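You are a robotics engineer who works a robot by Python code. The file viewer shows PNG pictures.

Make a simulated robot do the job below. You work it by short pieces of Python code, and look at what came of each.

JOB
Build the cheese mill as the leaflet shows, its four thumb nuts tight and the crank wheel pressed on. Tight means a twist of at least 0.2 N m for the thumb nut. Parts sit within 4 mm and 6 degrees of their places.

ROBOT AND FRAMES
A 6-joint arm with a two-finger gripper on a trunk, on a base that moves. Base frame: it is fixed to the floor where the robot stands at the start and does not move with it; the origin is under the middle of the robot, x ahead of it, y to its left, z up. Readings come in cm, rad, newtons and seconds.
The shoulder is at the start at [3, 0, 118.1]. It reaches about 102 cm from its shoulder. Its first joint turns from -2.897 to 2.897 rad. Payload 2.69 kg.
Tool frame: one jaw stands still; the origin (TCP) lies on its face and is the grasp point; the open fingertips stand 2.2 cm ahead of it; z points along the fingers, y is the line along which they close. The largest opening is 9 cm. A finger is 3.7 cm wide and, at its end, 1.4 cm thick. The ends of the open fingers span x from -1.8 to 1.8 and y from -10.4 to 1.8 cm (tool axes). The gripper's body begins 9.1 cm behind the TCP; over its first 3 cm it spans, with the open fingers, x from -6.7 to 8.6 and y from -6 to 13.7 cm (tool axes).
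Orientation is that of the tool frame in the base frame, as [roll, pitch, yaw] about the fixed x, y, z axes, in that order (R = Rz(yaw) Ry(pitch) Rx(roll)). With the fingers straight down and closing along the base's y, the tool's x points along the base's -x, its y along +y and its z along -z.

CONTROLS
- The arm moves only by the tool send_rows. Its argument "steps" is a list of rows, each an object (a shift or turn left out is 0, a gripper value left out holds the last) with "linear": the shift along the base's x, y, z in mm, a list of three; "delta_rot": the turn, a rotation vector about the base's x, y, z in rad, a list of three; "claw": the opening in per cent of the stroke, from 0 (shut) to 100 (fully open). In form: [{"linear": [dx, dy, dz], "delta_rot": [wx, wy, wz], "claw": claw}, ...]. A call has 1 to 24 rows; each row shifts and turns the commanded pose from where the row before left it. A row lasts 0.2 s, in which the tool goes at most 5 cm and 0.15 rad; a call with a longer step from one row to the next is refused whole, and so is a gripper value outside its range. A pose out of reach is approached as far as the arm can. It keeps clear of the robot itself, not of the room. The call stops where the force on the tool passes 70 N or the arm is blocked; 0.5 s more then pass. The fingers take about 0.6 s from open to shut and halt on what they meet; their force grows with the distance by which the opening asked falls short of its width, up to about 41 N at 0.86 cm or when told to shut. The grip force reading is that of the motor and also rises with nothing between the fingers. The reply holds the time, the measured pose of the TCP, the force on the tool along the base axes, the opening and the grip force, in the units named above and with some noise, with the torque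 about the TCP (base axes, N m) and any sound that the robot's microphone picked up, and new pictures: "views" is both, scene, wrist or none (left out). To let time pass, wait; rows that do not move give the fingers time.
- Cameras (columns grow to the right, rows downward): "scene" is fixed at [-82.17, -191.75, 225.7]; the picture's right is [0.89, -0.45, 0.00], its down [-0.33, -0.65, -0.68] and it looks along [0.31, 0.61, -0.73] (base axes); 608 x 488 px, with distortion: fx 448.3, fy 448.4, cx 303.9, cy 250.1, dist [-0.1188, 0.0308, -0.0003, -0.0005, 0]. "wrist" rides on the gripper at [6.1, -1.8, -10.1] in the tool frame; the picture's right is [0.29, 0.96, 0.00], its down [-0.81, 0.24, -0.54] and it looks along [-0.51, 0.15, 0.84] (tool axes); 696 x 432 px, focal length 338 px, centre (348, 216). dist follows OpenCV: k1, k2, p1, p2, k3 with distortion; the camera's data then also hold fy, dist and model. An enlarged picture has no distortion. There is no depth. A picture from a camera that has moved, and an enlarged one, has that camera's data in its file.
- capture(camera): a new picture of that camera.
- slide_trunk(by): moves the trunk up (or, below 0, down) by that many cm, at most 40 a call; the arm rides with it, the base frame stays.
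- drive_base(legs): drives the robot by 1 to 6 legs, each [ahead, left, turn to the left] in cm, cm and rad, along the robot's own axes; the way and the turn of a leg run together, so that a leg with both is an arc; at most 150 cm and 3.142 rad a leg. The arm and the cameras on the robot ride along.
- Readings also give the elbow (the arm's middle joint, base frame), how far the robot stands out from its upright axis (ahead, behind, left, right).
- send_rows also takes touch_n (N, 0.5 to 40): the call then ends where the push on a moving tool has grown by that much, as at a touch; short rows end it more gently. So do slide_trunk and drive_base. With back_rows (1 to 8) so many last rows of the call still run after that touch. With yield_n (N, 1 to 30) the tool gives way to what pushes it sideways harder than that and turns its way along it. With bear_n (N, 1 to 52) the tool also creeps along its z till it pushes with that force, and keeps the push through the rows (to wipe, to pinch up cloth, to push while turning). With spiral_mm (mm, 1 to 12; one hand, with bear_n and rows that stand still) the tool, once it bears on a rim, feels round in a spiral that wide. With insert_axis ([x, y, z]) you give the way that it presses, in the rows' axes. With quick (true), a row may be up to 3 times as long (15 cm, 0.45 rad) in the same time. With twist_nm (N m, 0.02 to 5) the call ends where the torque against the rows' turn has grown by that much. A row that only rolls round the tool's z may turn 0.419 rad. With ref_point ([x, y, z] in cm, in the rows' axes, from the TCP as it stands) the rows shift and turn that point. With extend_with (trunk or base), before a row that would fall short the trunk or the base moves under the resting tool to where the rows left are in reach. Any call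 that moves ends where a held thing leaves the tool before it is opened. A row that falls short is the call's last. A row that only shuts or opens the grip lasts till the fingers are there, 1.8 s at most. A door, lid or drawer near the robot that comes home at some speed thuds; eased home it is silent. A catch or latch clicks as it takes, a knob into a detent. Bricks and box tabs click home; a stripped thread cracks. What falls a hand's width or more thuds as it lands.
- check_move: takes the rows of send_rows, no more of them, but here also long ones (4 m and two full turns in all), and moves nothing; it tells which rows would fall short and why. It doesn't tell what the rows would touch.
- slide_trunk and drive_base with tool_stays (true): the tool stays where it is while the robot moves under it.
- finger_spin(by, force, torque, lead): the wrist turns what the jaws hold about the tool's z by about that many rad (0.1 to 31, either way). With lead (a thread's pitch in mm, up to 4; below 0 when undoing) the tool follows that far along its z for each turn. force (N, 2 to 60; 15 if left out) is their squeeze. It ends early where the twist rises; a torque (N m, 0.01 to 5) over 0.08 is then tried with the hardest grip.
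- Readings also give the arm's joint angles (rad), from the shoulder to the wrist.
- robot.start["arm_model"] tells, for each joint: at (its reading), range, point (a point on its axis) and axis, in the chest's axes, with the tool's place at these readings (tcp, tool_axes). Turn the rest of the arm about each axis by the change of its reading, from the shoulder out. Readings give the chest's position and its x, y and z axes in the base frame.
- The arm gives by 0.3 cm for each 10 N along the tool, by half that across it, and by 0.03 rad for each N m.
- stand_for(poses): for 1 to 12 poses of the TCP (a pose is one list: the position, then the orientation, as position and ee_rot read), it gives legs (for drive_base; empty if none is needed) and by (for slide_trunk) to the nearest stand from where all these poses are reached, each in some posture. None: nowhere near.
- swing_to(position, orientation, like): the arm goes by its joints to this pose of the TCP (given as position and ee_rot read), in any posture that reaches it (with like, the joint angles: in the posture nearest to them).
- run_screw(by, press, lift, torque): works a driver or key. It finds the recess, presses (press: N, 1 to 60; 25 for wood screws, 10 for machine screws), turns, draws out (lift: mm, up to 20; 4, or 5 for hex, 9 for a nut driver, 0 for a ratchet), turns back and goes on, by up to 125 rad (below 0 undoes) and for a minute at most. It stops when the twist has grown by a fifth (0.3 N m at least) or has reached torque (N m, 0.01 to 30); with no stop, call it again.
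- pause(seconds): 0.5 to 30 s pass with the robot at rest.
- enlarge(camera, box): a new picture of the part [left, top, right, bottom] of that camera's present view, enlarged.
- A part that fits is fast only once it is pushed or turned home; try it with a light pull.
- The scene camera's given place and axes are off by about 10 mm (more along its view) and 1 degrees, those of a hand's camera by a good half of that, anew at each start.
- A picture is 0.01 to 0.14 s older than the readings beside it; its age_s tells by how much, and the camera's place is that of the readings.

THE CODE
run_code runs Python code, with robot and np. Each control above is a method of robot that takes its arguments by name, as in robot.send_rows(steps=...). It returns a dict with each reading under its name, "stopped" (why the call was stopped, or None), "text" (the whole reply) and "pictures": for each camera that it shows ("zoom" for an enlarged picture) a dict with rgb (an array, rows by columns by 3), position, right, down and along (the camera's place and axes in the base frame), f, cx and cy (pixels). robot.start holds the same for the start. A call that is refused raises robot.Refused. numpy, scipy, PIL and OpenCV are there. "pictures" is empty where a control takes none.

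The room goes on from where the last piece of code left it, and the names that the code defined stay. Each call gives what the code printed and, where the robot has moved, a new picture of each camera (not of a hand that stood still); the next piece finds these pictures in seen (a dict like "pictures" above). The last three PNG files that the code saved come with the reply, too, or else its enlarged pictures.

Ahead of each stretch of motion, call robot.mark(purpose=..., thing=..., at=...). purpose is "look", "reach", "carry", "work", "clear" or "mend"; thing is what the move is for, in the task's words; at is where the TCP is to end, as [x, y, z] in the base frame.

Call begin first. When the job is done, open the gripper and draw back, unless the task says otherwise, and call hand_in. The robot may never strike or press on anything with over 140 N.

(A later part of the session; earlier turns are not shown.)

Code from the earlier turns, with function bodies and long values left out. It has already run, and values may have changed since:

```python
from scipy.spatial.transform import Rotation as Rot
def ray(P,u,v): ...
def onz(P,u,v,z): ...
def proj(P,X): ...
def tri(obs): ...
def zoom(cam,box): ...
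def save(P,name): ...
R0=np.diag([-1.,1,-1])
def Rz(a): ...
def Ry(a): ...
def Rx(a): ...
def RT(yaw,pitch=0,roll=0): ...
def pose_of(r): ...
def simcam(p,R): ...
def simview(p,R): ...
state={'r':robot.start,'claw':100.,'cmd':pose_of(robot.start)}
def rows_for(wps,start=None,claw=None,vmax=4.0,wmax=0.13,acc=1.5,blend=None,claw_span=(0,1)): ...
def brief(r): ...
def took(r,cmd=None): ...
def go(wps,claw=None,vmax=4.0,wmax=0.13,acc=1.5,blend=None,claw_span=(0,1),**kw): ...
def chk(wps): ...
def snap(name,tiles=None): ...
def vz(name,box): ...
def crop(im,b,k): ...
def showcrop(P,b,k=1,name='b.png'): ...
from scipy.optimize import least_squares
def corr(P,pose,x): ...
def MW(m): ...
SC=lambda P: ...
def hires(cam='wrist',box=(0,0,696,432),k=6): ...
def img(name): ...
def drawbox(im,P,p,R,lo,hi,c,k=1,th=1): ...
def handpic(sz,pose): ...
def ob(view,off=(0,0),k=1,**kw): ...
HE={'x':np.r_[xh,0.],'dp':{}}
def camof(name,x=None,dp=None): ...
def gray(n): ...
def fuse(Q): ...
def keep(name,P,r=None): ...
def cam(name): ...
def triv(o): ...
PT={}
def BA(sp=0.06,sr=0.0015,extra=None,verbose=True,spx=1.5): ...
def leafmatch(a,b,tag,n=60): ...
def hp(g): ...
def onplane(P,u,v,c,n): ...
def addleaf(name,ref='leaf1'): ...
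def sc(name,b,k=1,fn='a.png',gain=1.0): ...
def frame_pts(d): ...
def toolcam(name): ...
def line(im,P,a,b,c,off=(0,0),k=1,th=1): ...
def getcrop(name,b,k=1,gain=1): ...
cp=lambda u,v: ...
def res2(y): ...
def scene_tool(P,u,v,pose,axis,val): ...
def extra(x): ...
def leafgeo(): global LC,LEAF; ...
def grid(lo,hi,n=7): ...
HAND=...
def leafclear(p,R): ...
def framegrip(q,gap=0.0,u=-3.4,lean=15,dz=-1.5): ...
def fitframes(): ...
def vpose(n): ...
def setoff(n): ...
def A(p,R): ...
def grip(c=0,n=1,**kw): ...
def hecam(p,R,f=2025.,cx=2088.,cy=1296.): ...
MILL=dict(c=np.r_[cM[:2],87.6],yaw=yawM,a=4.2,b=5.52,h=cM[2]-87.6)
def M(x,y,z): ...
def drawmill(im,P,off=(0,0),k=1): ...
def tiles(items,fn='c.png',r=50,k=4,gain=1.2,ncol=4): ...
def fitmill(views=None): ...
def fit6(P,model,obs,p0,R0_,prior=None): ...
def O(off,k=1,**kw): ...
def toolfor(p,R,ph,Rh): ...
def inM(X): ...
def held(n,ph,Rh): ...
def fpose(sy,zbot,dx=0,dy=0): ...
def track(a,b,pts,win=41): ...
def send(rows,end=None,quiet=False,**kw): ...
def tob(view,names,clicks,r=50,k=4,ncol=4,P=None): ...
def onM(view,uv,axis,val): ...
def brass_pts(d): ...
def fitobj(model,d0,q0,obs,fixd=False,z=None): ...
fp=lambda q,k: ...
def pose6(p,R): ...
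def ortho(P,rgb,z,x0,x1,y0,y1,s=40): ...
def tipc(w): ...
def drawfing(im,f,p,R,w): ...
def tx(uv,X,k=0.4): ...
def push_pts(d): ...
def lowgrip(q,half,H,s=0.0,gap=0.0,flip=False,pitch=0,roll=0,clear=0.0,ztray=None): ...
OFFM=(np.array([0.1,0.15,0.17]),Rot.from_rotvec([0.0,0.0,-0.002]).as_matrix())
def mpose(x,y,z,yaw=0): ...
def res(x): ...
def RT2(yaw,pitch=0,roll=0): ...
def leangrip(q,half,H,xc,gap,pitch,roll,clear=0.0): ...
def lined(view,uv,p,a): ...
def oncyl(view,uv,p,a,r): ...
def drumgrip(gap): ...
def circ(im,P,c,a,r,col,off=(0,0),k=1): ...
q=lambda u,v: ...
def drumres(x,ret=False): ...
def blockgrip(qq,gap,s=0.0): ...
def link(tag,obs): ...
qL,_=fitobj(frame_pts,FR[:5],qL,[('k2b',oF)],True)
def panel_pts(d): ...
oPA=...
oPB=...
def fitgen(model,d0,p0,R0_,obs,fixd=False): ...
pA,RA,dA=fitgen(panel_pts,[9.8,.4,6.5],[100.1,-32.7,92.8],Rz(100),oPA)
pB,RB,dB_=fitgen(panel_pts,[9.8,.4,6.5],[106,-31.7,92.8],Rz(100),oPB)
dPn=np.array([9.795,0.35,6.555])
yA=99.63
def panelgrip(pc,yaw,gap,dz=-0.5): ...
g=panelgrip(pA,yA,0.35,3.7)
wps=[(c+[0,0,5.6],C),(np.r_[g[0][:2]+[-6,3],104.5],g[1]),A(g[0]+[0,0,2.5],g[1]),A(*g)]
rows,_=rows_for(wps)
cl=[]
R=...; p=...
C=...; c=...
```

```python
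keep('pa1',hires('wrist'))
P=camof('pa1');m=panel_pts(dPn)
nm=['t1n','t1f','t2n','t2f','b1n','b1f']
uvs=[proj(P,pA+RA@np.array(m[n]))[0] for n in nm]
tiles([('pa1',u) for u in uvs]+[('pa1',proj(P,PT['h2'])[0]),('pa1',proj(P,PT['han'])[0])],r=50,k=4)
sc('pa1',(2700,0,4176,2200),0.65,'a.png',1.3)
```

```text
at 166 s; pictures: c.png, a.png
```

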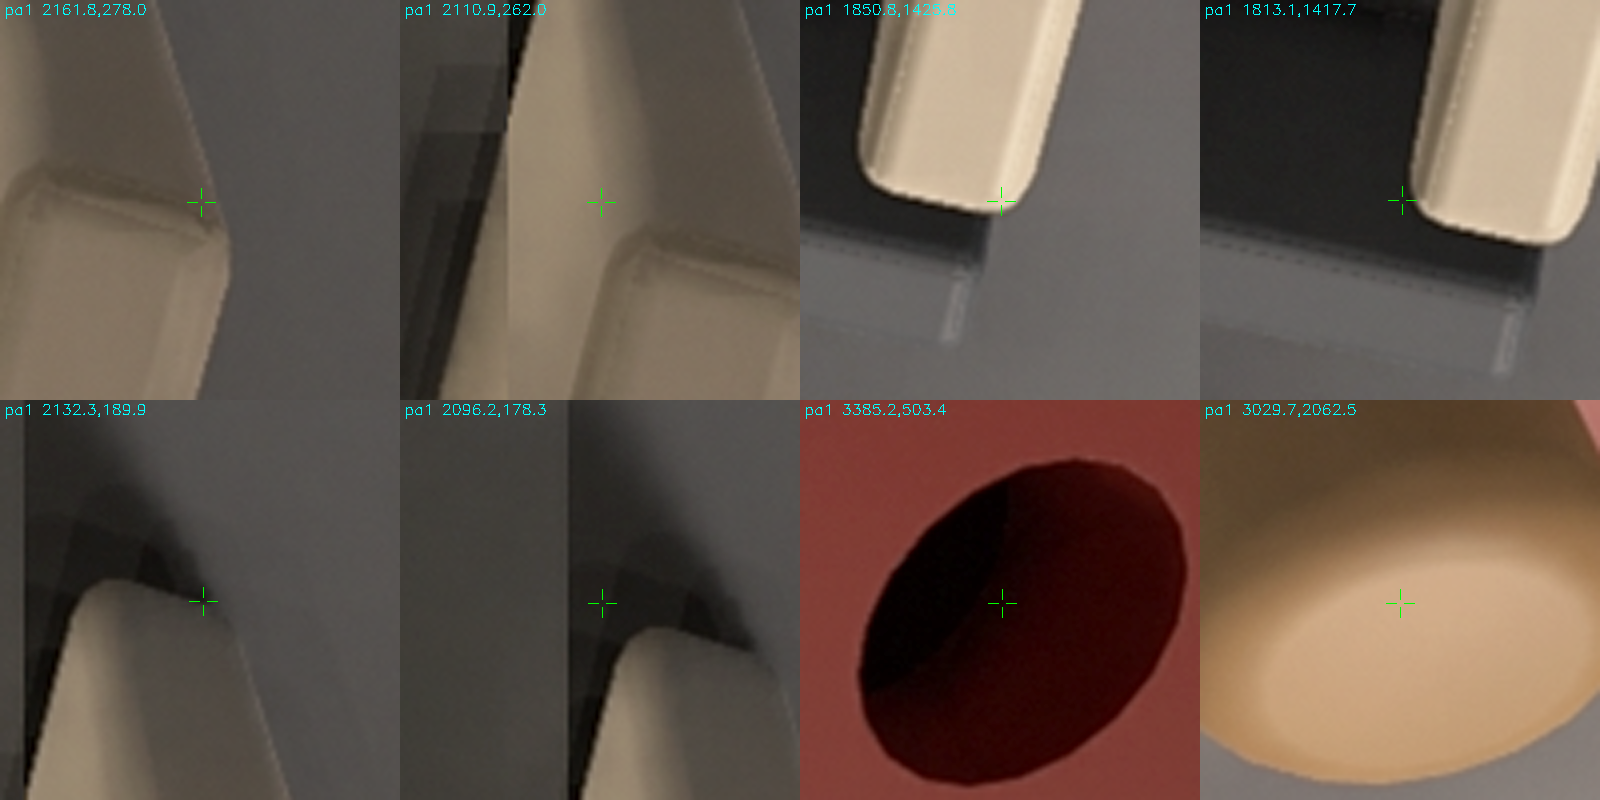

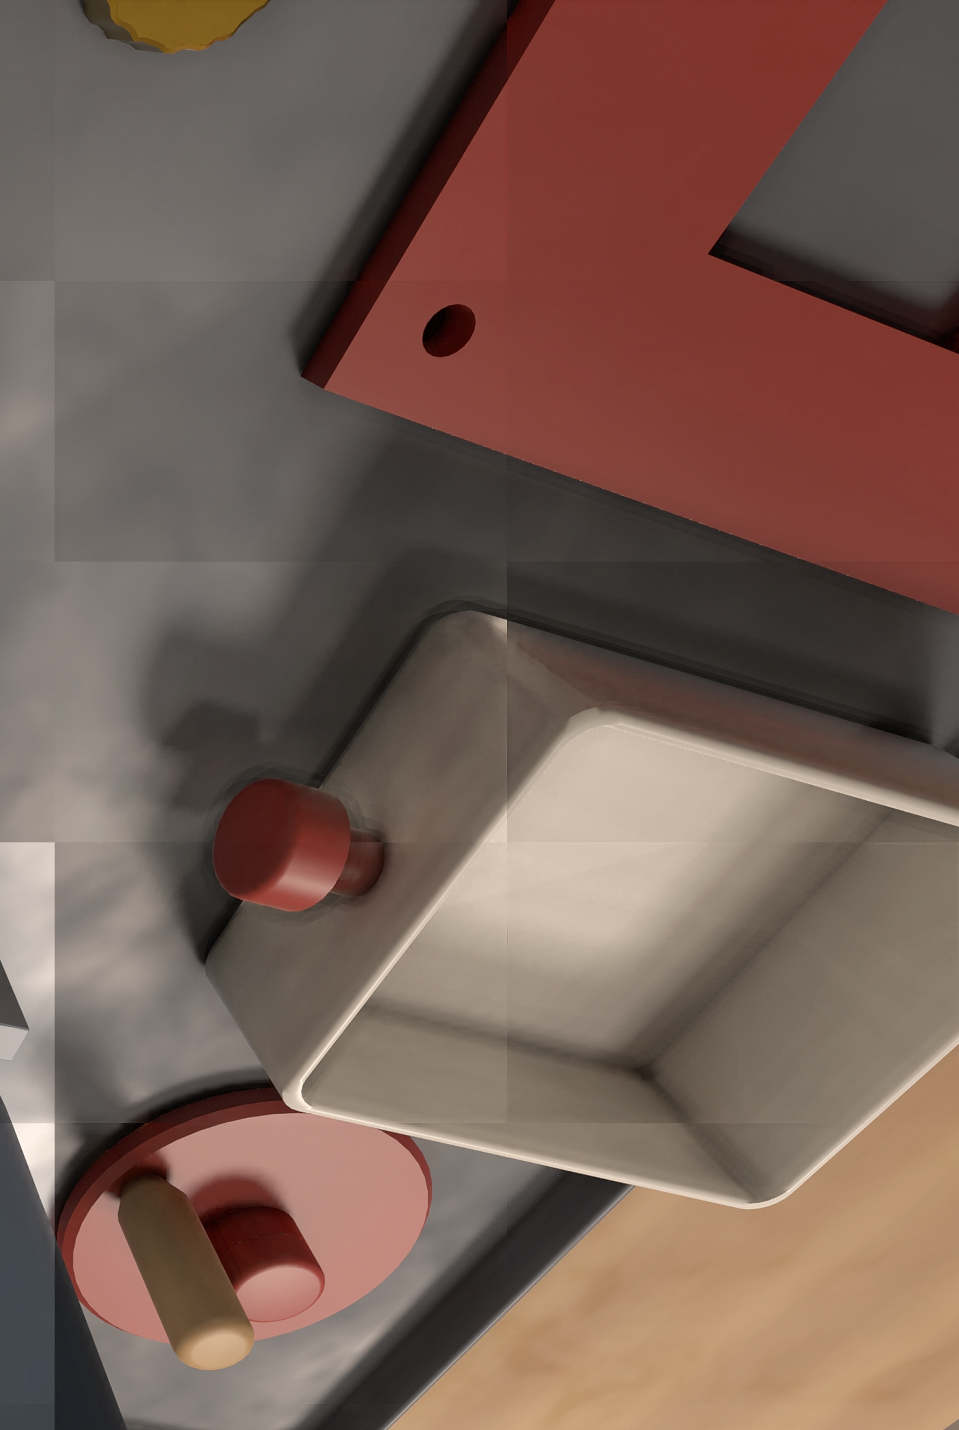

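```python
def clk(uvs,names,clicks,r=50,k=4):
    o={}
    for uv,n,c in zip(uvs,names,clicks):
        if c is None: continue
        x,y=int(round(uv[0]))-r,int(round(uv[1]))-r
        o[n]=np.array([x+(c[0]%(2*r*k)+.5)/k-.5,y+(c[1]%(2*r*k)+.5)/k-.5])
    return o
o=clk(uvs,nm,[(238,228),(612,222),(1026,220),(1404,214),(237,613),(622,615)])
oPA.append(('pa1',o));link('PA',oPA)
tob('pa1',['h2','han'],[(1023,622),(1429,662)],P=P)
BA(extra=extra,verbose=False);print(HE['dp']['pa1'])
pA,RA,dA=fitgen(panel_pts,[9.8,.4,6.5],[100.1,-32.7,92.8],Rz(100),oPA)
setoff('pa1');yA=np.degrees(np.arctan2(RA[1,0],RA[0,0]))
g0=panelgrip(pA,yA,0.25,0.0);g=panelgrip(pA,yA,0.03,-0.55)
robot.mark(purpose='reach',thing='panel',at=[float(a) for a in g[0]])
r=go([A(*g0),A(*g)],vmax=1.6,acc=0.6,blend=0.4)
r=grip(0)
keep('pa2',hires('wrist',(232,0,464,288)));sc('pa2',(0,0,1392,1728),0.6)
```

```text
[ 0.032 -0.003 -0.06  -0.    -0.002  0.   ]
res 0.9257442599994722 4.498755652283332 [100.178 -32.725  92.819] [-0.24   0.089 -0.401] [9.793 0.378 6.534]
cmd-actual [0.075 0.108 0.358] [-0.003 -0.002  0.002]
t 167.5 pos [99.9, -32.73, 92.15] rot [-3.138, -0.001, -1.399] F [-0.4, -0.3, 0.3] T [0.0, -0.01, 0.03] w 2.01 ff 0.1 STOP: None
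t 168.0 pos [99.9, -32.72, 92.2] rot [-3.138, -0.001, -1.399] F [0.8, 0.1, 0.3] T [0.0, 0.02, 0.02] w 0.41 ff 38.2 STOP: None
at 168 s; pictures: scene, wrist, a.png
```

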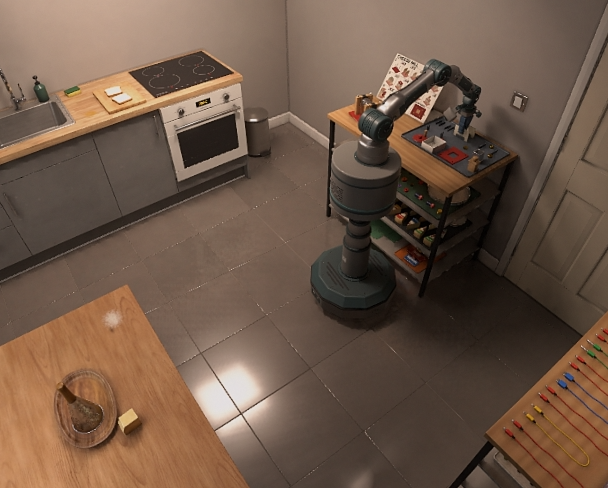

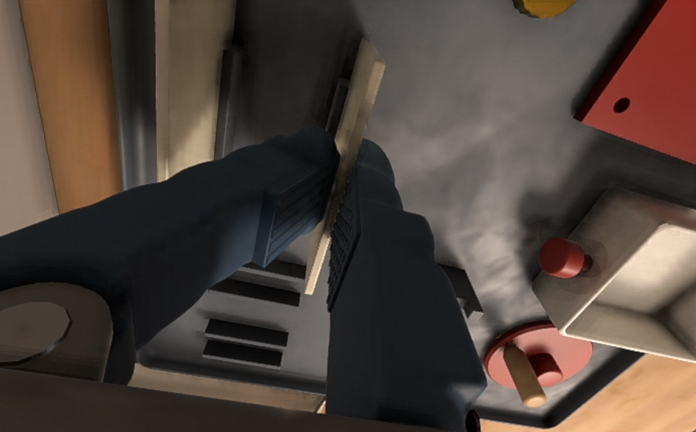

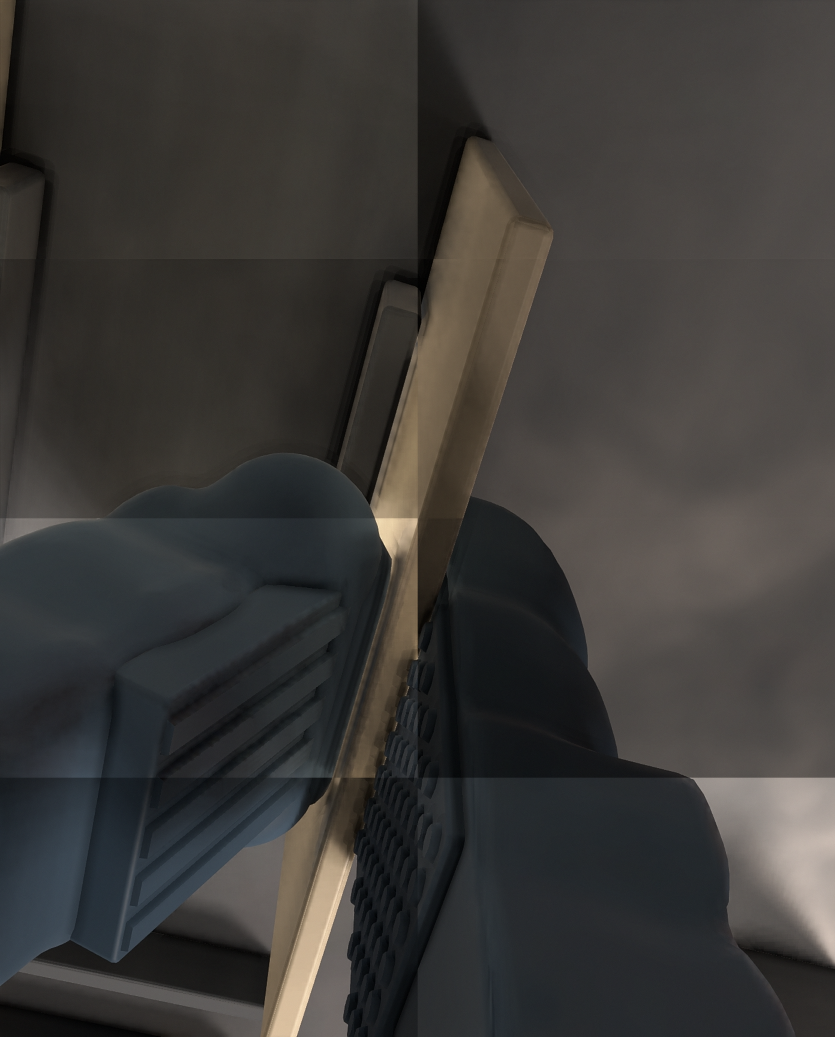

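```python
ph=np.array([0,-0.19,-0.62]);Rh=R0.T.copy()
print(OFFM)
c,C=state['cmd'];state['off']=(np.array([0.12,0.1,0.25]),np.eye(3))
h=mpose(-3.1,-0.08,12.2+6.555,90)
wps=[(c+[0,0,8],C),(np.r_[h[0][:2]+[7,-7],110.0],h[1]),(h[0]+[0,0,3.5],h[1]),h]
chk(wps)
robot.mark(purpose='carry',thing='panel',at=[float(a) for a in h[0]])
r=go(wps,blend=3.5,acc=1.2)
keep('pa3',hires('wrist',(116,0,580,360)));sc('pa3',(400,0,2200,2160),0.6)
```

```text
(array([0.1 , 0.15, 0.17]), array([[ 1.   ,  0.002,  0.   ],
       [-0.002,  1.   , -0.   ],
       [-0.   ,  0.   ,  1.   ]]))
every row is in reach
t 172.7 pos [59.39, 9.79, 105.8] rot [3.14, 0.001, -1.648] F [0.5, -0.4, 0.0] T [-0.02, 0.01, -0.02] w 0.41 ff 38.4 STOP: None
at 173 s; pictures: scene, wrist, a.png
```

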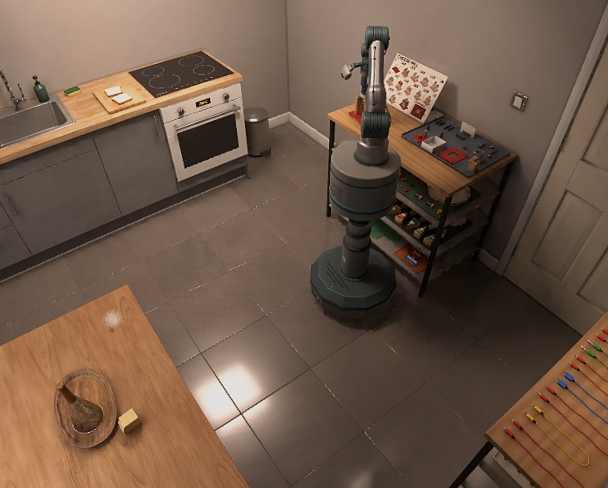

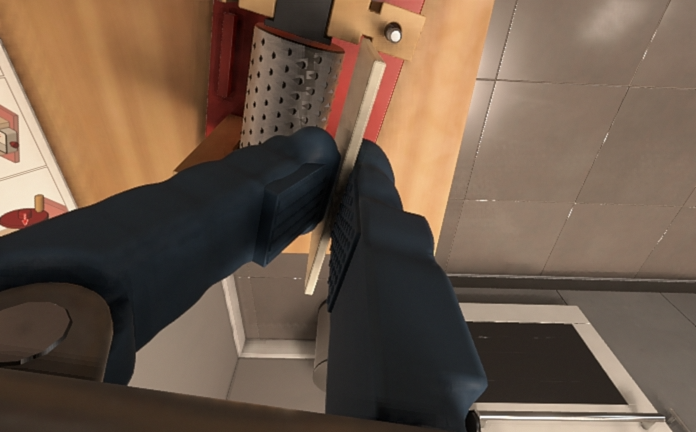

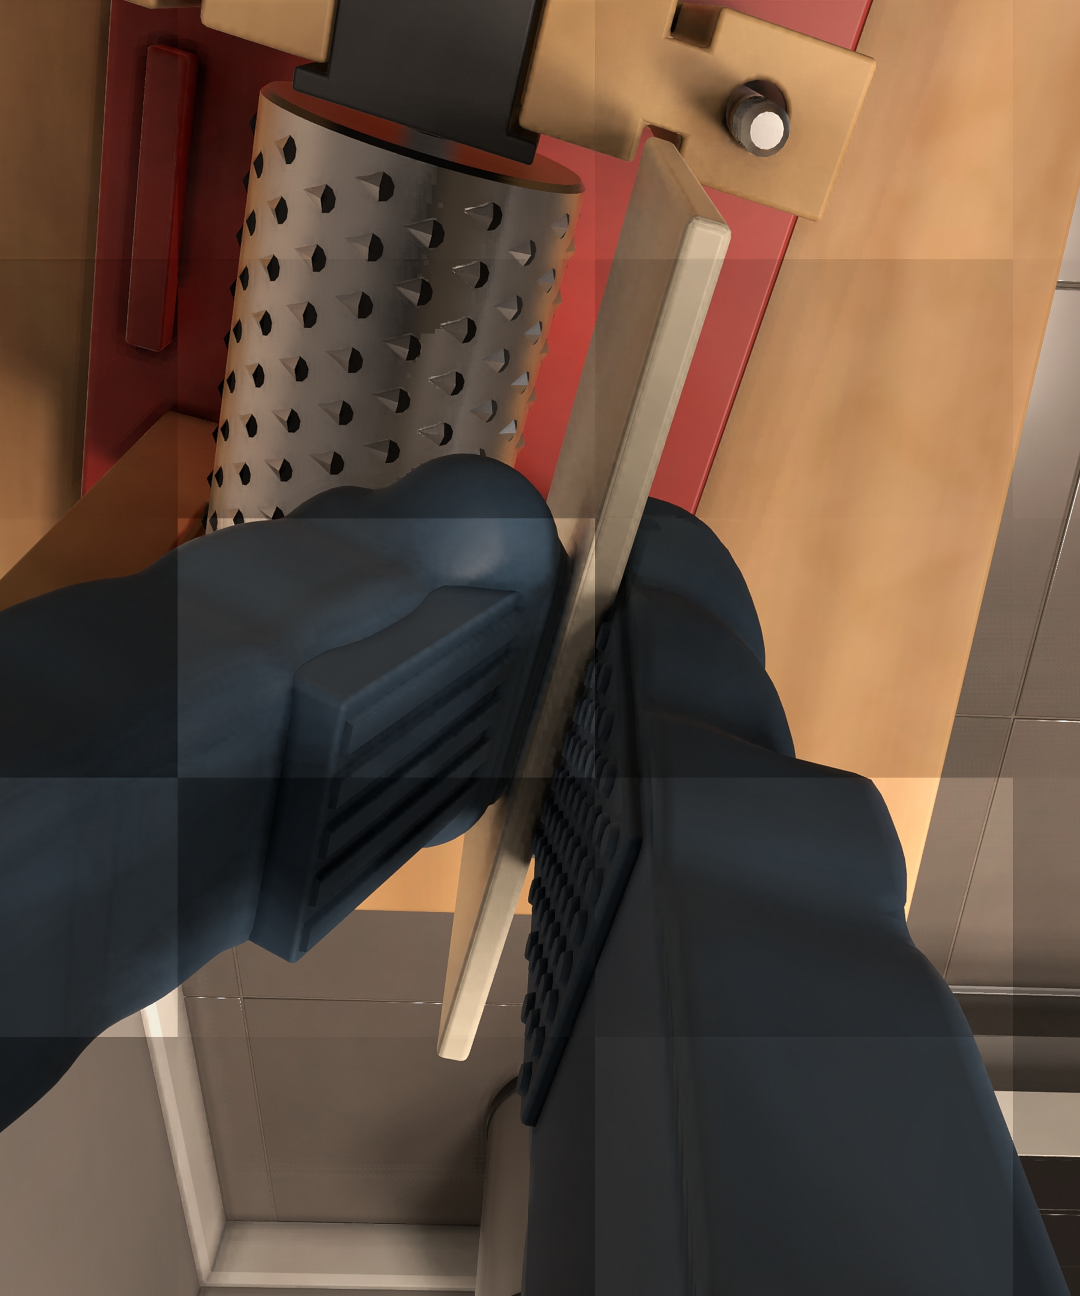

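```python
sc('pa3',(1150,0,1950,450),2,'a.png',1.2)
sc('pa3',(1050,1650,1300,1850),4,'b.png',1.0)
sc('pa3',(550,0,1350,350),2,'c.png',1.6)
```

```text
at 173 s; pictures: a.png, b.png, c.png
```

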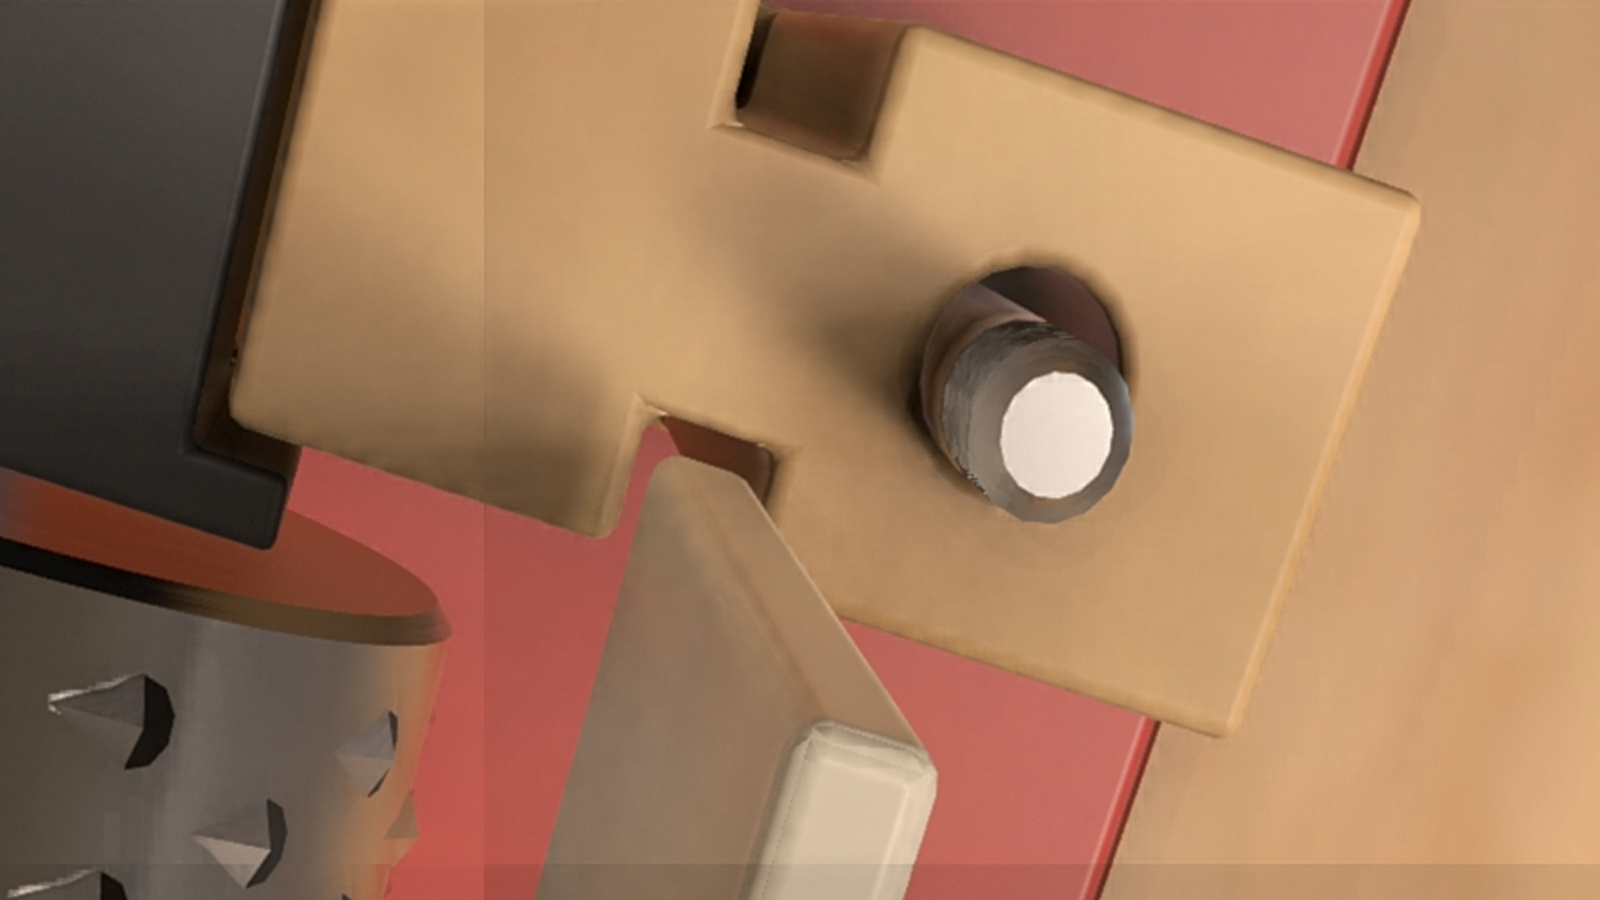

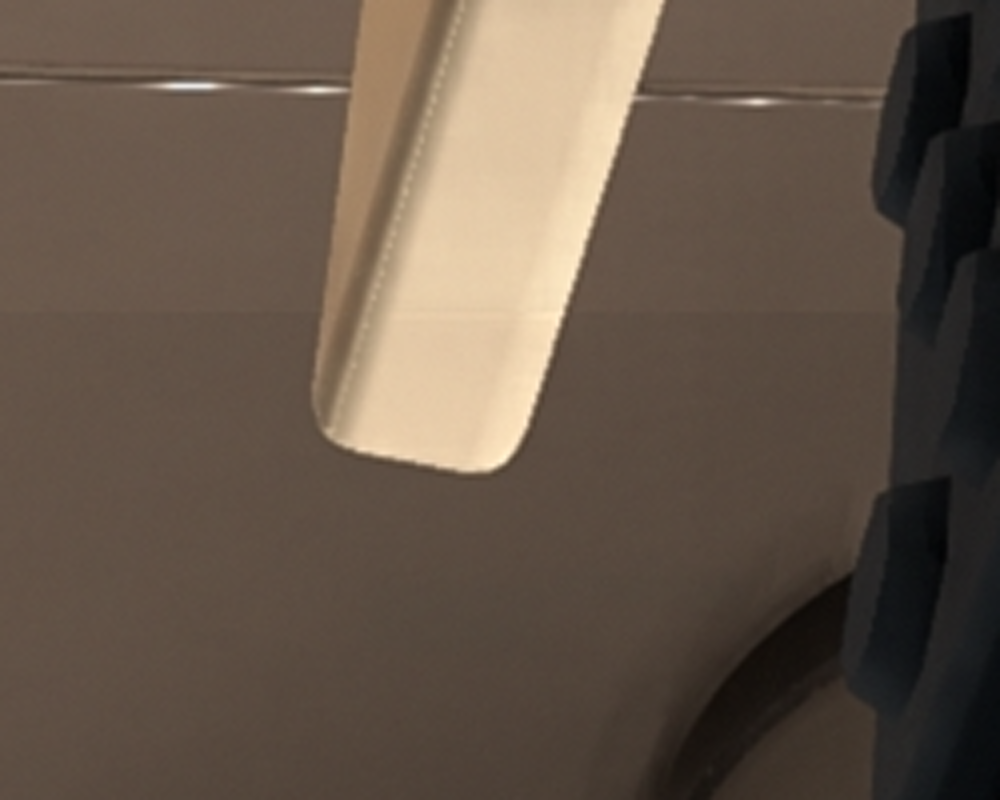

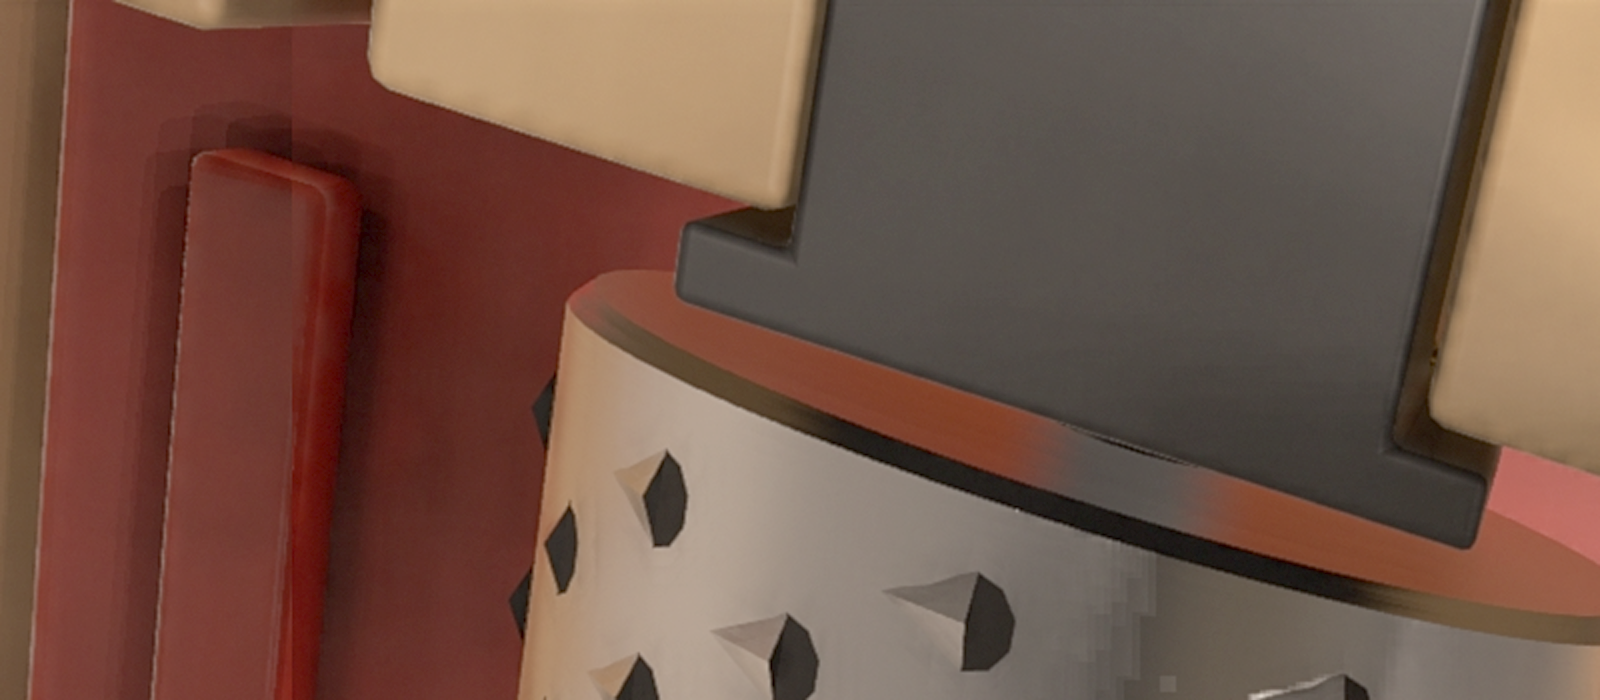

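```python
off=(1150,0);k=2
ob('pa3',off,k,tFR=(1056,435))
oF3=O(off,k,fr=(1424,195),fl=(1238,742),nfl=(225,416));oF3.update(O((550,0),2,nbl=(790,216)))
# tie to k1b (flipped names)
oFk=O((1296,0),0.9,bl=(575,84),br=(827,167),nbl=(463,627),nbr=(683,686),fl=(330,1241),fr=(512,1282))
link('RF',[('pa3',oF3),('k1b',oFk)])
BA(extra=extra,verbose=False);print(HE['dp']['pa3'])
for n,uv in oF3.items(): print(n,onM('pa3',uv,2,11.42))
for uv in [(662,415),(775,447),(608,541)]: print(onM('pa3',np.array(off)+np.array(uv)/2,2,11.42))
for uv in [(675,298),(1472,555)]: print('blk',onM('pa3',np.array((550,0))+np.array(uv)/2,2,11.42))
oh=O(off,k,t1n=(942,753),t1f=(806,714),b1n=(745,476),b1f=(655,450));oh.update(O((1050,1650),4,t2n=(515,482),t2f=(310,442)))
dPn=np.array([9.795,0.375,6.545])
ph2,Rh2=fit6(toolcam('pa3'),panel_pts(dPn),oh,ph,Rh)
print(ph2,Rot.from_matrix(Rh2@Rh.T).as_rotvec(degrees=True))
p_,R_=held('pa3',ph2,Rh2);print(inM(p_),Rot.from_matrix(Rz(MILL['yaw']+90).T@R_).as_rotvec(degrees=True))
for n in ('b1n','b1f','b2n','b2f'): print(n,inM(p_+R_@panel_pts(dPn)[n]))
print(inM(qL[:3]),qL[3]-MILL['yaw'])
```

```text
[ 0.028 -0.053 -0.017 -0.    -0.    -0.001]
fr [-5.515 -6.586 11.42 ]
fl [-5.545 -4.606 11.42 ]
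nfl [-1.308 -4.618 11.42 ]
nbl [ 1.174 -4.611 11.42 ]
[-2.945 -5.087 11.42 ]
[-3.404 -5.102 11.42 ]
[-2.87  -4.608 11.42 ]
blk [ 1.554 -4.22  11.42 ]
blk [-1.604 -4.196 11.42 ]
fit 1.2584792218265572 2.639637677794326
[ 0.128 -0.099 -0.608] [ 0.59  -0.164 -0.011]
[-3.14  -0.139 18.631] [-0.512 -0.203 -0.061]
b1n [-3.274 -5.013 12.067]
b1f [-2.899 -5.014 12.07 ]
b2n [-3.263  4.782 12.102]
b2f [-2.888  4.781 12.105]
[ 0.082  5.429 11.379] -0.02212811151505445
at 173 s; pictures: none, as the robot has not moved
```

```python
ph,Rh=ph2,Rh2;setoff('pa3')
x,y,yw=-3.12,-0.07,89.65;Hn=dPn[2]
tp=mpose(x,y,4.9+Hn,yw)[0]
robot.mark(purpose='carry',thing='panel',at=[float(a) for a in tp])
r=go([mpose(x,y,11.7+Hn,yw),mpose(x,y,4.4+Hn,yw)],vmax=0.5,acc=0.2,blend=0.1,touch_n=3.5)
p,R=pose_of(r);print(inM(p+R@ph)-[0,0,Hn])
keep('pa4',hires('wrist',(232,0,464,288)));sc('pa4',(0,0,1392,1728),0.6)
```

```text
cmd-actual [0.065 0.034 0.362] [-0.001 -0.001  0.001]
t 176.7 pos [59.43, 9.92, 98.91] rot [3.131, 0.002, -1.648] F [0.0, -0.3, -0.2] T [0.01, -0.02, 0.0] w 0.41 ff 38.8 STOP: stopped in row 17: the force on the tool changed by as much as was asked; the commanded pose now lies on the row's line, as far along as the tool got
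[-3.193  0.015  5.252]
at 177 s; pictures: scene, wrist, a.png
```

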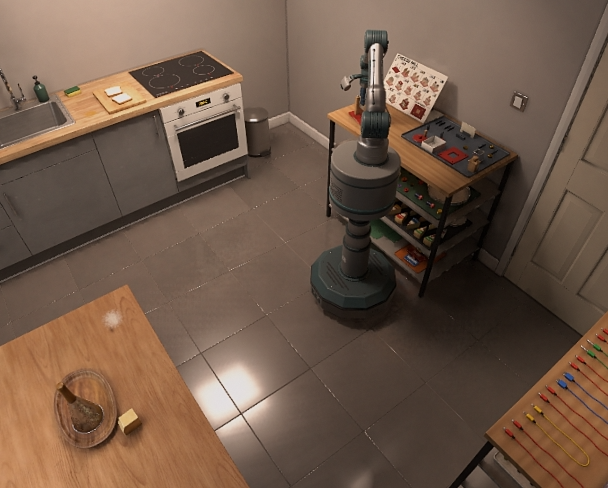

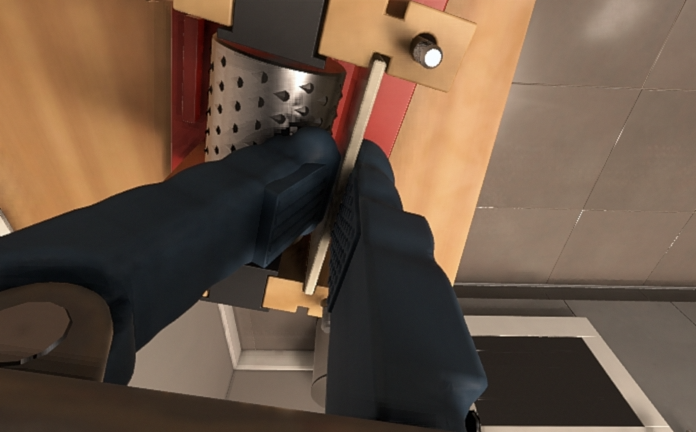

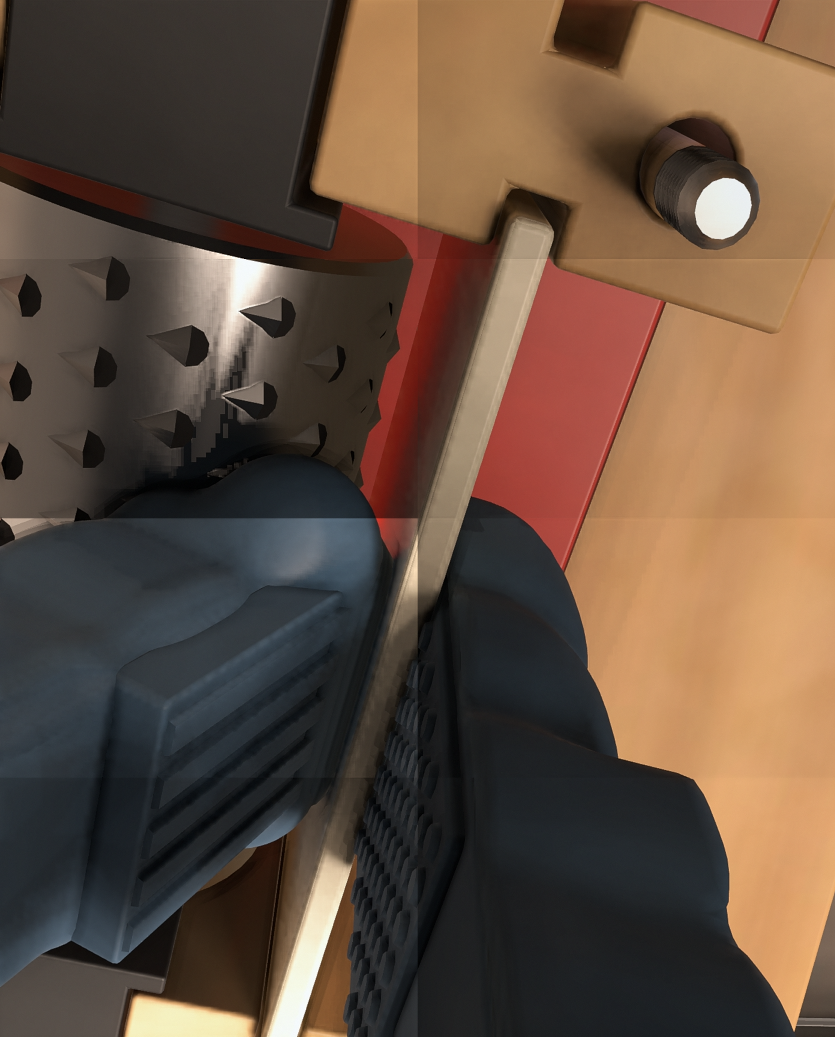

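```python
P=camof('pa1')
for uv in [(96*2+696,10*2),(108*2+696,440*2)]: print('table back edge',onz(P,*uv,85.9))
Z=robot.enlarge(camera='scene',box=[420,200,560,320])['pictures']['zoom'];save(Z,'a.png')
Zs=SC(Z);print(Z['rgb'].shape)
P=camof('pa3');print(onz(P,400+228/0.6,1224/0.6,0),onz(P,400+150/0.6,1010/0.6,0))
```

```text
table back edge [111.687 -33.952  85.9  ]
table back edge [110.318 -25.525  85.9  ]
(486, 608, 3)
[ 82.022 166.052   0.   ] [ 93.76  123.951   0.   ]
at 177 s; pictures: a.png
```

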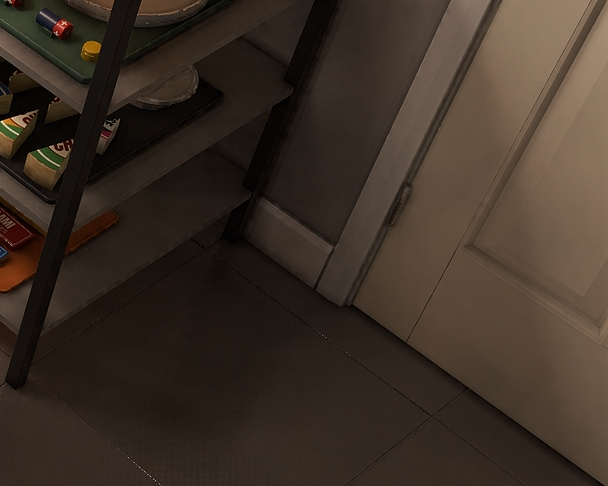

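```python
P=camof('pa1')
for uv in [(78*6,0),(95*6,185*6)]: print('table back edge',onz(P,*uv,85.9))
for uv in [(245,240),(315,290),(355,305),(580,484),(235,243),(15,388)]: print(onz(Zs,*uv,0))
```

```text
table back edge [115.122 -32.492  85.9  ]
table back edge [113.615 -20.746  85.9  ]
[118.417 -60.545  -0.   ]
[120.896 -74.898   0.   ]
[124.455 -80.521   0.   ]
[ 128.476 -123.539    0.   ]
[116.373 -60.293   0.   ]
[ 62.613 -68.567  -0.   ]
at 177 s; pictures: none, as the robot has not moved
```

```python
def wallclear(p,R):
    X=p+HAND@R.T;n=np.array([np.cos(np.radians(9.4)),np.sin(np.radians(9.4))])
    return ((np.array([115.1,-32.5])-X[:,:2])@n).min()
pB,RB,_=fitgen(panel_pts,dPn,pB,Rz(100),oPB,fixd=True);yB=np.degrees(np.arctan2(RB[1,0],RB[0,0]))
c,C=state['cmd'];state['off']=(np.array([0.075,0.108,0.35]),np.eye(3))
g=panelgrip(pB,yB,0.35,3.7);print(wallclear(*g),HAND.min(0),HAND.max(0))
wps=[(c+[0,0,6.5],C),(np.r_[g[0][:2]+[-6,3],104.5],g[1]),A(g[0]+[0,0,2.5],g[1]),A(*g)]
chk(wps+[A(*panelgrip(pB,yB,0,-0.5))])
```

```text
res 1.4659099726336107 7.587208944536452 [106.077 -31.743  92.826] [-0.376 -0.099 -0.357] []
3.09916401393334 [ -6.7  -6.2 -24. ] [ 8.6 13.7  2.2]
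every row is in reach
at 177 s; pictures: scene, wrist
```

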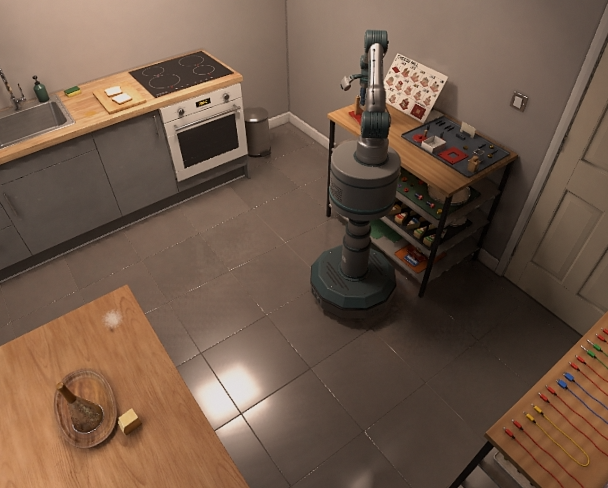

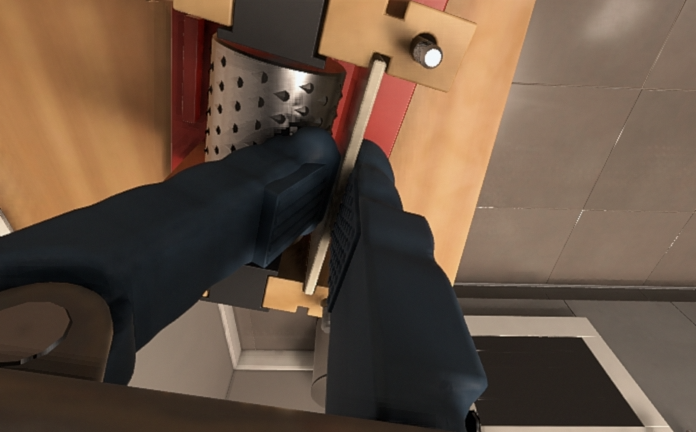

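```python
am=robot.start['arm_model'];print(am.keys() if isinstance(am,dict) else type(am))
js=am['joints'] if 'joints' in am else None
TA=np.array(am['tool_axes']).T;tcp=np.array(am['tcp'])
for j in js[-3:]: print(TA.T@(np.array(j['point'])-tcp),TA.T@np.array(j['axis']))
save(np.zeros((8,8,3),np.uint8),'a.png')
```

```text
dict_keys(['at', 'range', 'point', 'axis', 'slides', 'tcp', 'tool_axes'])
Traceback (most recent call last):
  File "code113", line 4, in <module>
    for j in js[-3:]: print(TA.T@(np.array(j['point'])-tcp),TA.T@np.array(j['axis']))
             ~~^^^^^
TypeError: 'NoneType' object is not subscriptable
at 177 s; pictures: none, as the robot has not moved
```

```python
for pt_,ax_ in list(zip(am['point'],am['axis']))[-3:]: print(TA.T@(np.array(pt_)-tcp),TA.T@np.array(ax_))
print(am['range'],am['at'])
```

```text
[ 18.287  13.629 -35.104] [-0.719 -0.535  0.444]
[  0.001   0.004 -23.8  ] [-0.597  0.802 -0.   ]
[  0.001   0.005 -16.8  ] [ 0. -0.  1.]
[[-2.86234, 2.86234], [-1.46608, 2.05949], [0.0, 0.0], [0.03491, 2.56563], [-2.86234, 2.86234], [-2.00713, 2.00713], [-3.00197, 3.00197]] [0.64001, 0.19356, 0.0, 1.83644, 0.00035, 1.11073, -0.64036]
at 177 s; pictures: none, as the robot has not moved
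```

```python
robot.mark(purpose='clear',thing='panel',at=[float(a) for a in c+[0,0,6]])
send([{'linear':[0,0,2.0],'claw':9.5},{'linear':[float(a) for a in C[:,1]*2.0+[0,0,2.0]]}])
c,C=state['cmd'];wps[0]=(c+[0,0,6.8],C)
robot.mark(purpose='reach',thing='panel',at=[float(a) for a in g[0]])
r=go(wps,claw=20,claw_span=(0.3,0.7),blend=3.0)
keep('pb1',hires('wrist'))
P=camof('pb1');m=panel_pts(dPn)
uvs=[proj(P,pB+RB@np.array(m[n]))[0] for n in nm]
tiles([('pb1',u) for u in uvs]+[('pb1',proj(P,PT['h2'])[0]),('pb1',proj(P,PT['han'])[0])],r=50,k=4)
```

```text
t 177.9 pos [59.2, 9.88, 99.37] rot [3.13, 0.0, -1.648] F [0.4, 0.1, -0.3] T [-0.02, 0.05, -0.02] w 0.81 ff 0.1 STOP: None
t 182.7 pos [105.52, -31.75, 96.47] rot [3.141, 0.002, -1.399] F [0.5, -0.7, -0.4] T [-0.01, 0.02, -0.02] w 1.8 ff 0.0 STOP: None
at 183 s; pictures: scene, wrist, c.png
```

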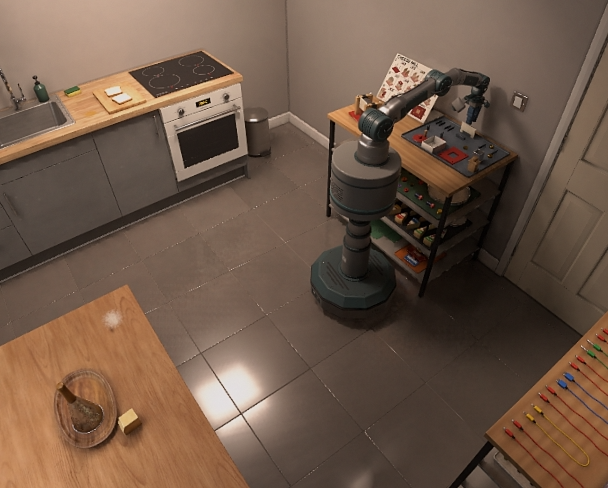

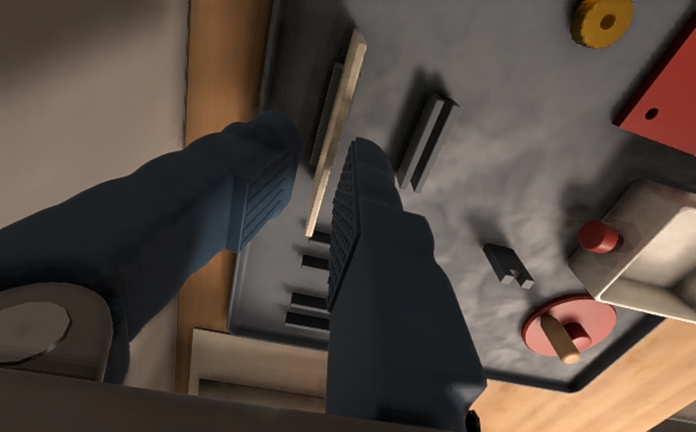

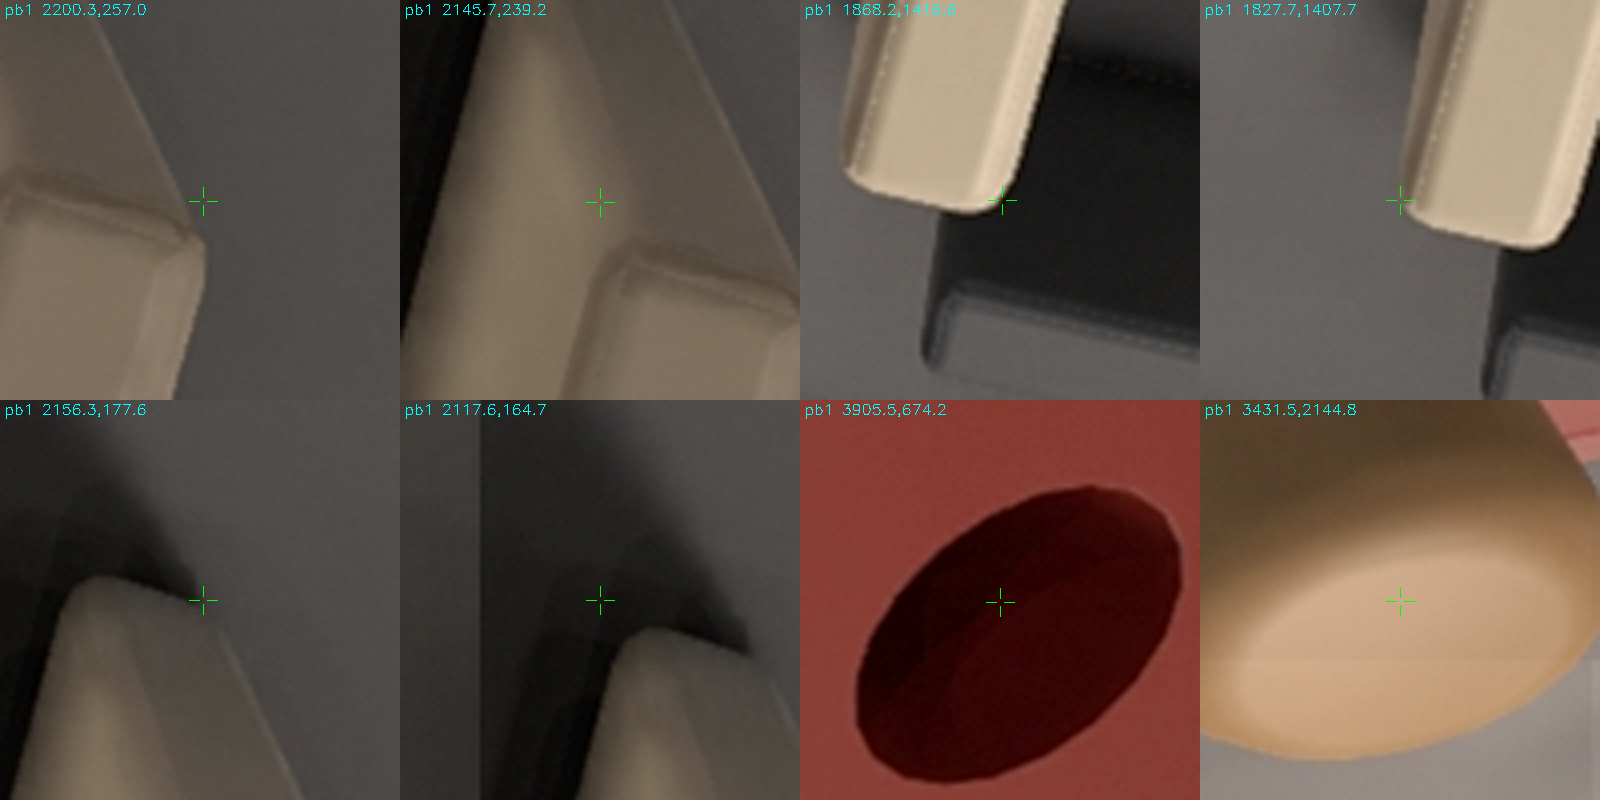

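```python
o=clk(uvs,nm,[(212,230),(604,230),(1005,220),(1398,218),(218,605),(618,615)])
oPB.append(('pb1',o));link('PB',oPB)
tob('pb1',['h2','han'],[(1019,634),(1404,648)],P=P)
BA(extra=extra,verbose=False);print(HE['dp']['pb1'])
pB,RB,_=fitgen(panel_pts,dPn,pB,Rz(100),oPB,fixd=True);yB=np.degrees(np.arctan2(RB[1,0],RB[0,0]))
setoff('pb1')
g0=panelgrip(pB,yB,0.22,0.1);g=panelgrip(pB,yB,0.0,-0.4)
robot.mark(purpose='reach',thing='panel',at=[float(a) for a in g[0]])
r=go([A(*g0),A(*g)],vmax=1.6,acc=0.6,blend=0.4)
r=grip(0)
if 0.3<r['grip_width']<0.55:
    ph=np.array([0.05,-0.1,-0.45]);Rh=Rot.from_rotvec(np.radians([0.5,0,0])).as_matrix()@R0.T
    c,C=state['cmd'];state['off']=(np.array([0.07,0.04,0.35]),np.eye(3))
    h=mpose(3.12,-0.08,12.2+Hn,90)
    wps=[(c+[0,0,8],C),(np.r_[h[0][:2]+[7,-7],110.0],h[1]),(h[0]+[0,0,3.5],h[1]),h]
    robot.mark(purpose='carry',thing='panel',at=[float(a) for a in h[0]])
    r=go(wps,blend=3.5,acc=1.2)
    keep('pb3',hires('wrist',(116,0,580,360)));sc('pb3',(1000,0,2600,900),1,'a.png',1.2);sc('pb3',(1050,1650,1300,1850),4,'b.png',1.0)
```

```text
[ 0.013 -0.013 -0.056  0.    -0.001  0.002]
res 1.3295661892389425 7.283979188758683 [106.078 -31.733  92.82 ] [-0.321  0.004 -0.367] []
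cmd-actual [ 0.03  -0.019  0.501] [-0.002  0.    -0.005]
t 184.3 pos [105.9, -31.76, 92.52] rot [3.139, 0.002, -1.407] F [0.3, 0.2, 0.7] T [-0.02, -0.01, -0.01] w 1.8 ff 0.1 STOP: None
t 185.6 pos [105.86, -31.78, 92.52] rot [3.139, 0.0, -1.407] F [0.1, 0.5, -0.5] T [0.0, 0.0, 0.02] w 0.41 ff 38.7 STOP: None
t 190.8 pos [65.88, 9.24, 106.01] rot [3.133, 0.003, -1.646] F [-0.5, -0.1, -0.6] T [0.01, -0.01, -0.01] w 0.41 ff 38.2 STOP: None
at 191 s; pictures: scene, wrist, a.png, b.png
```

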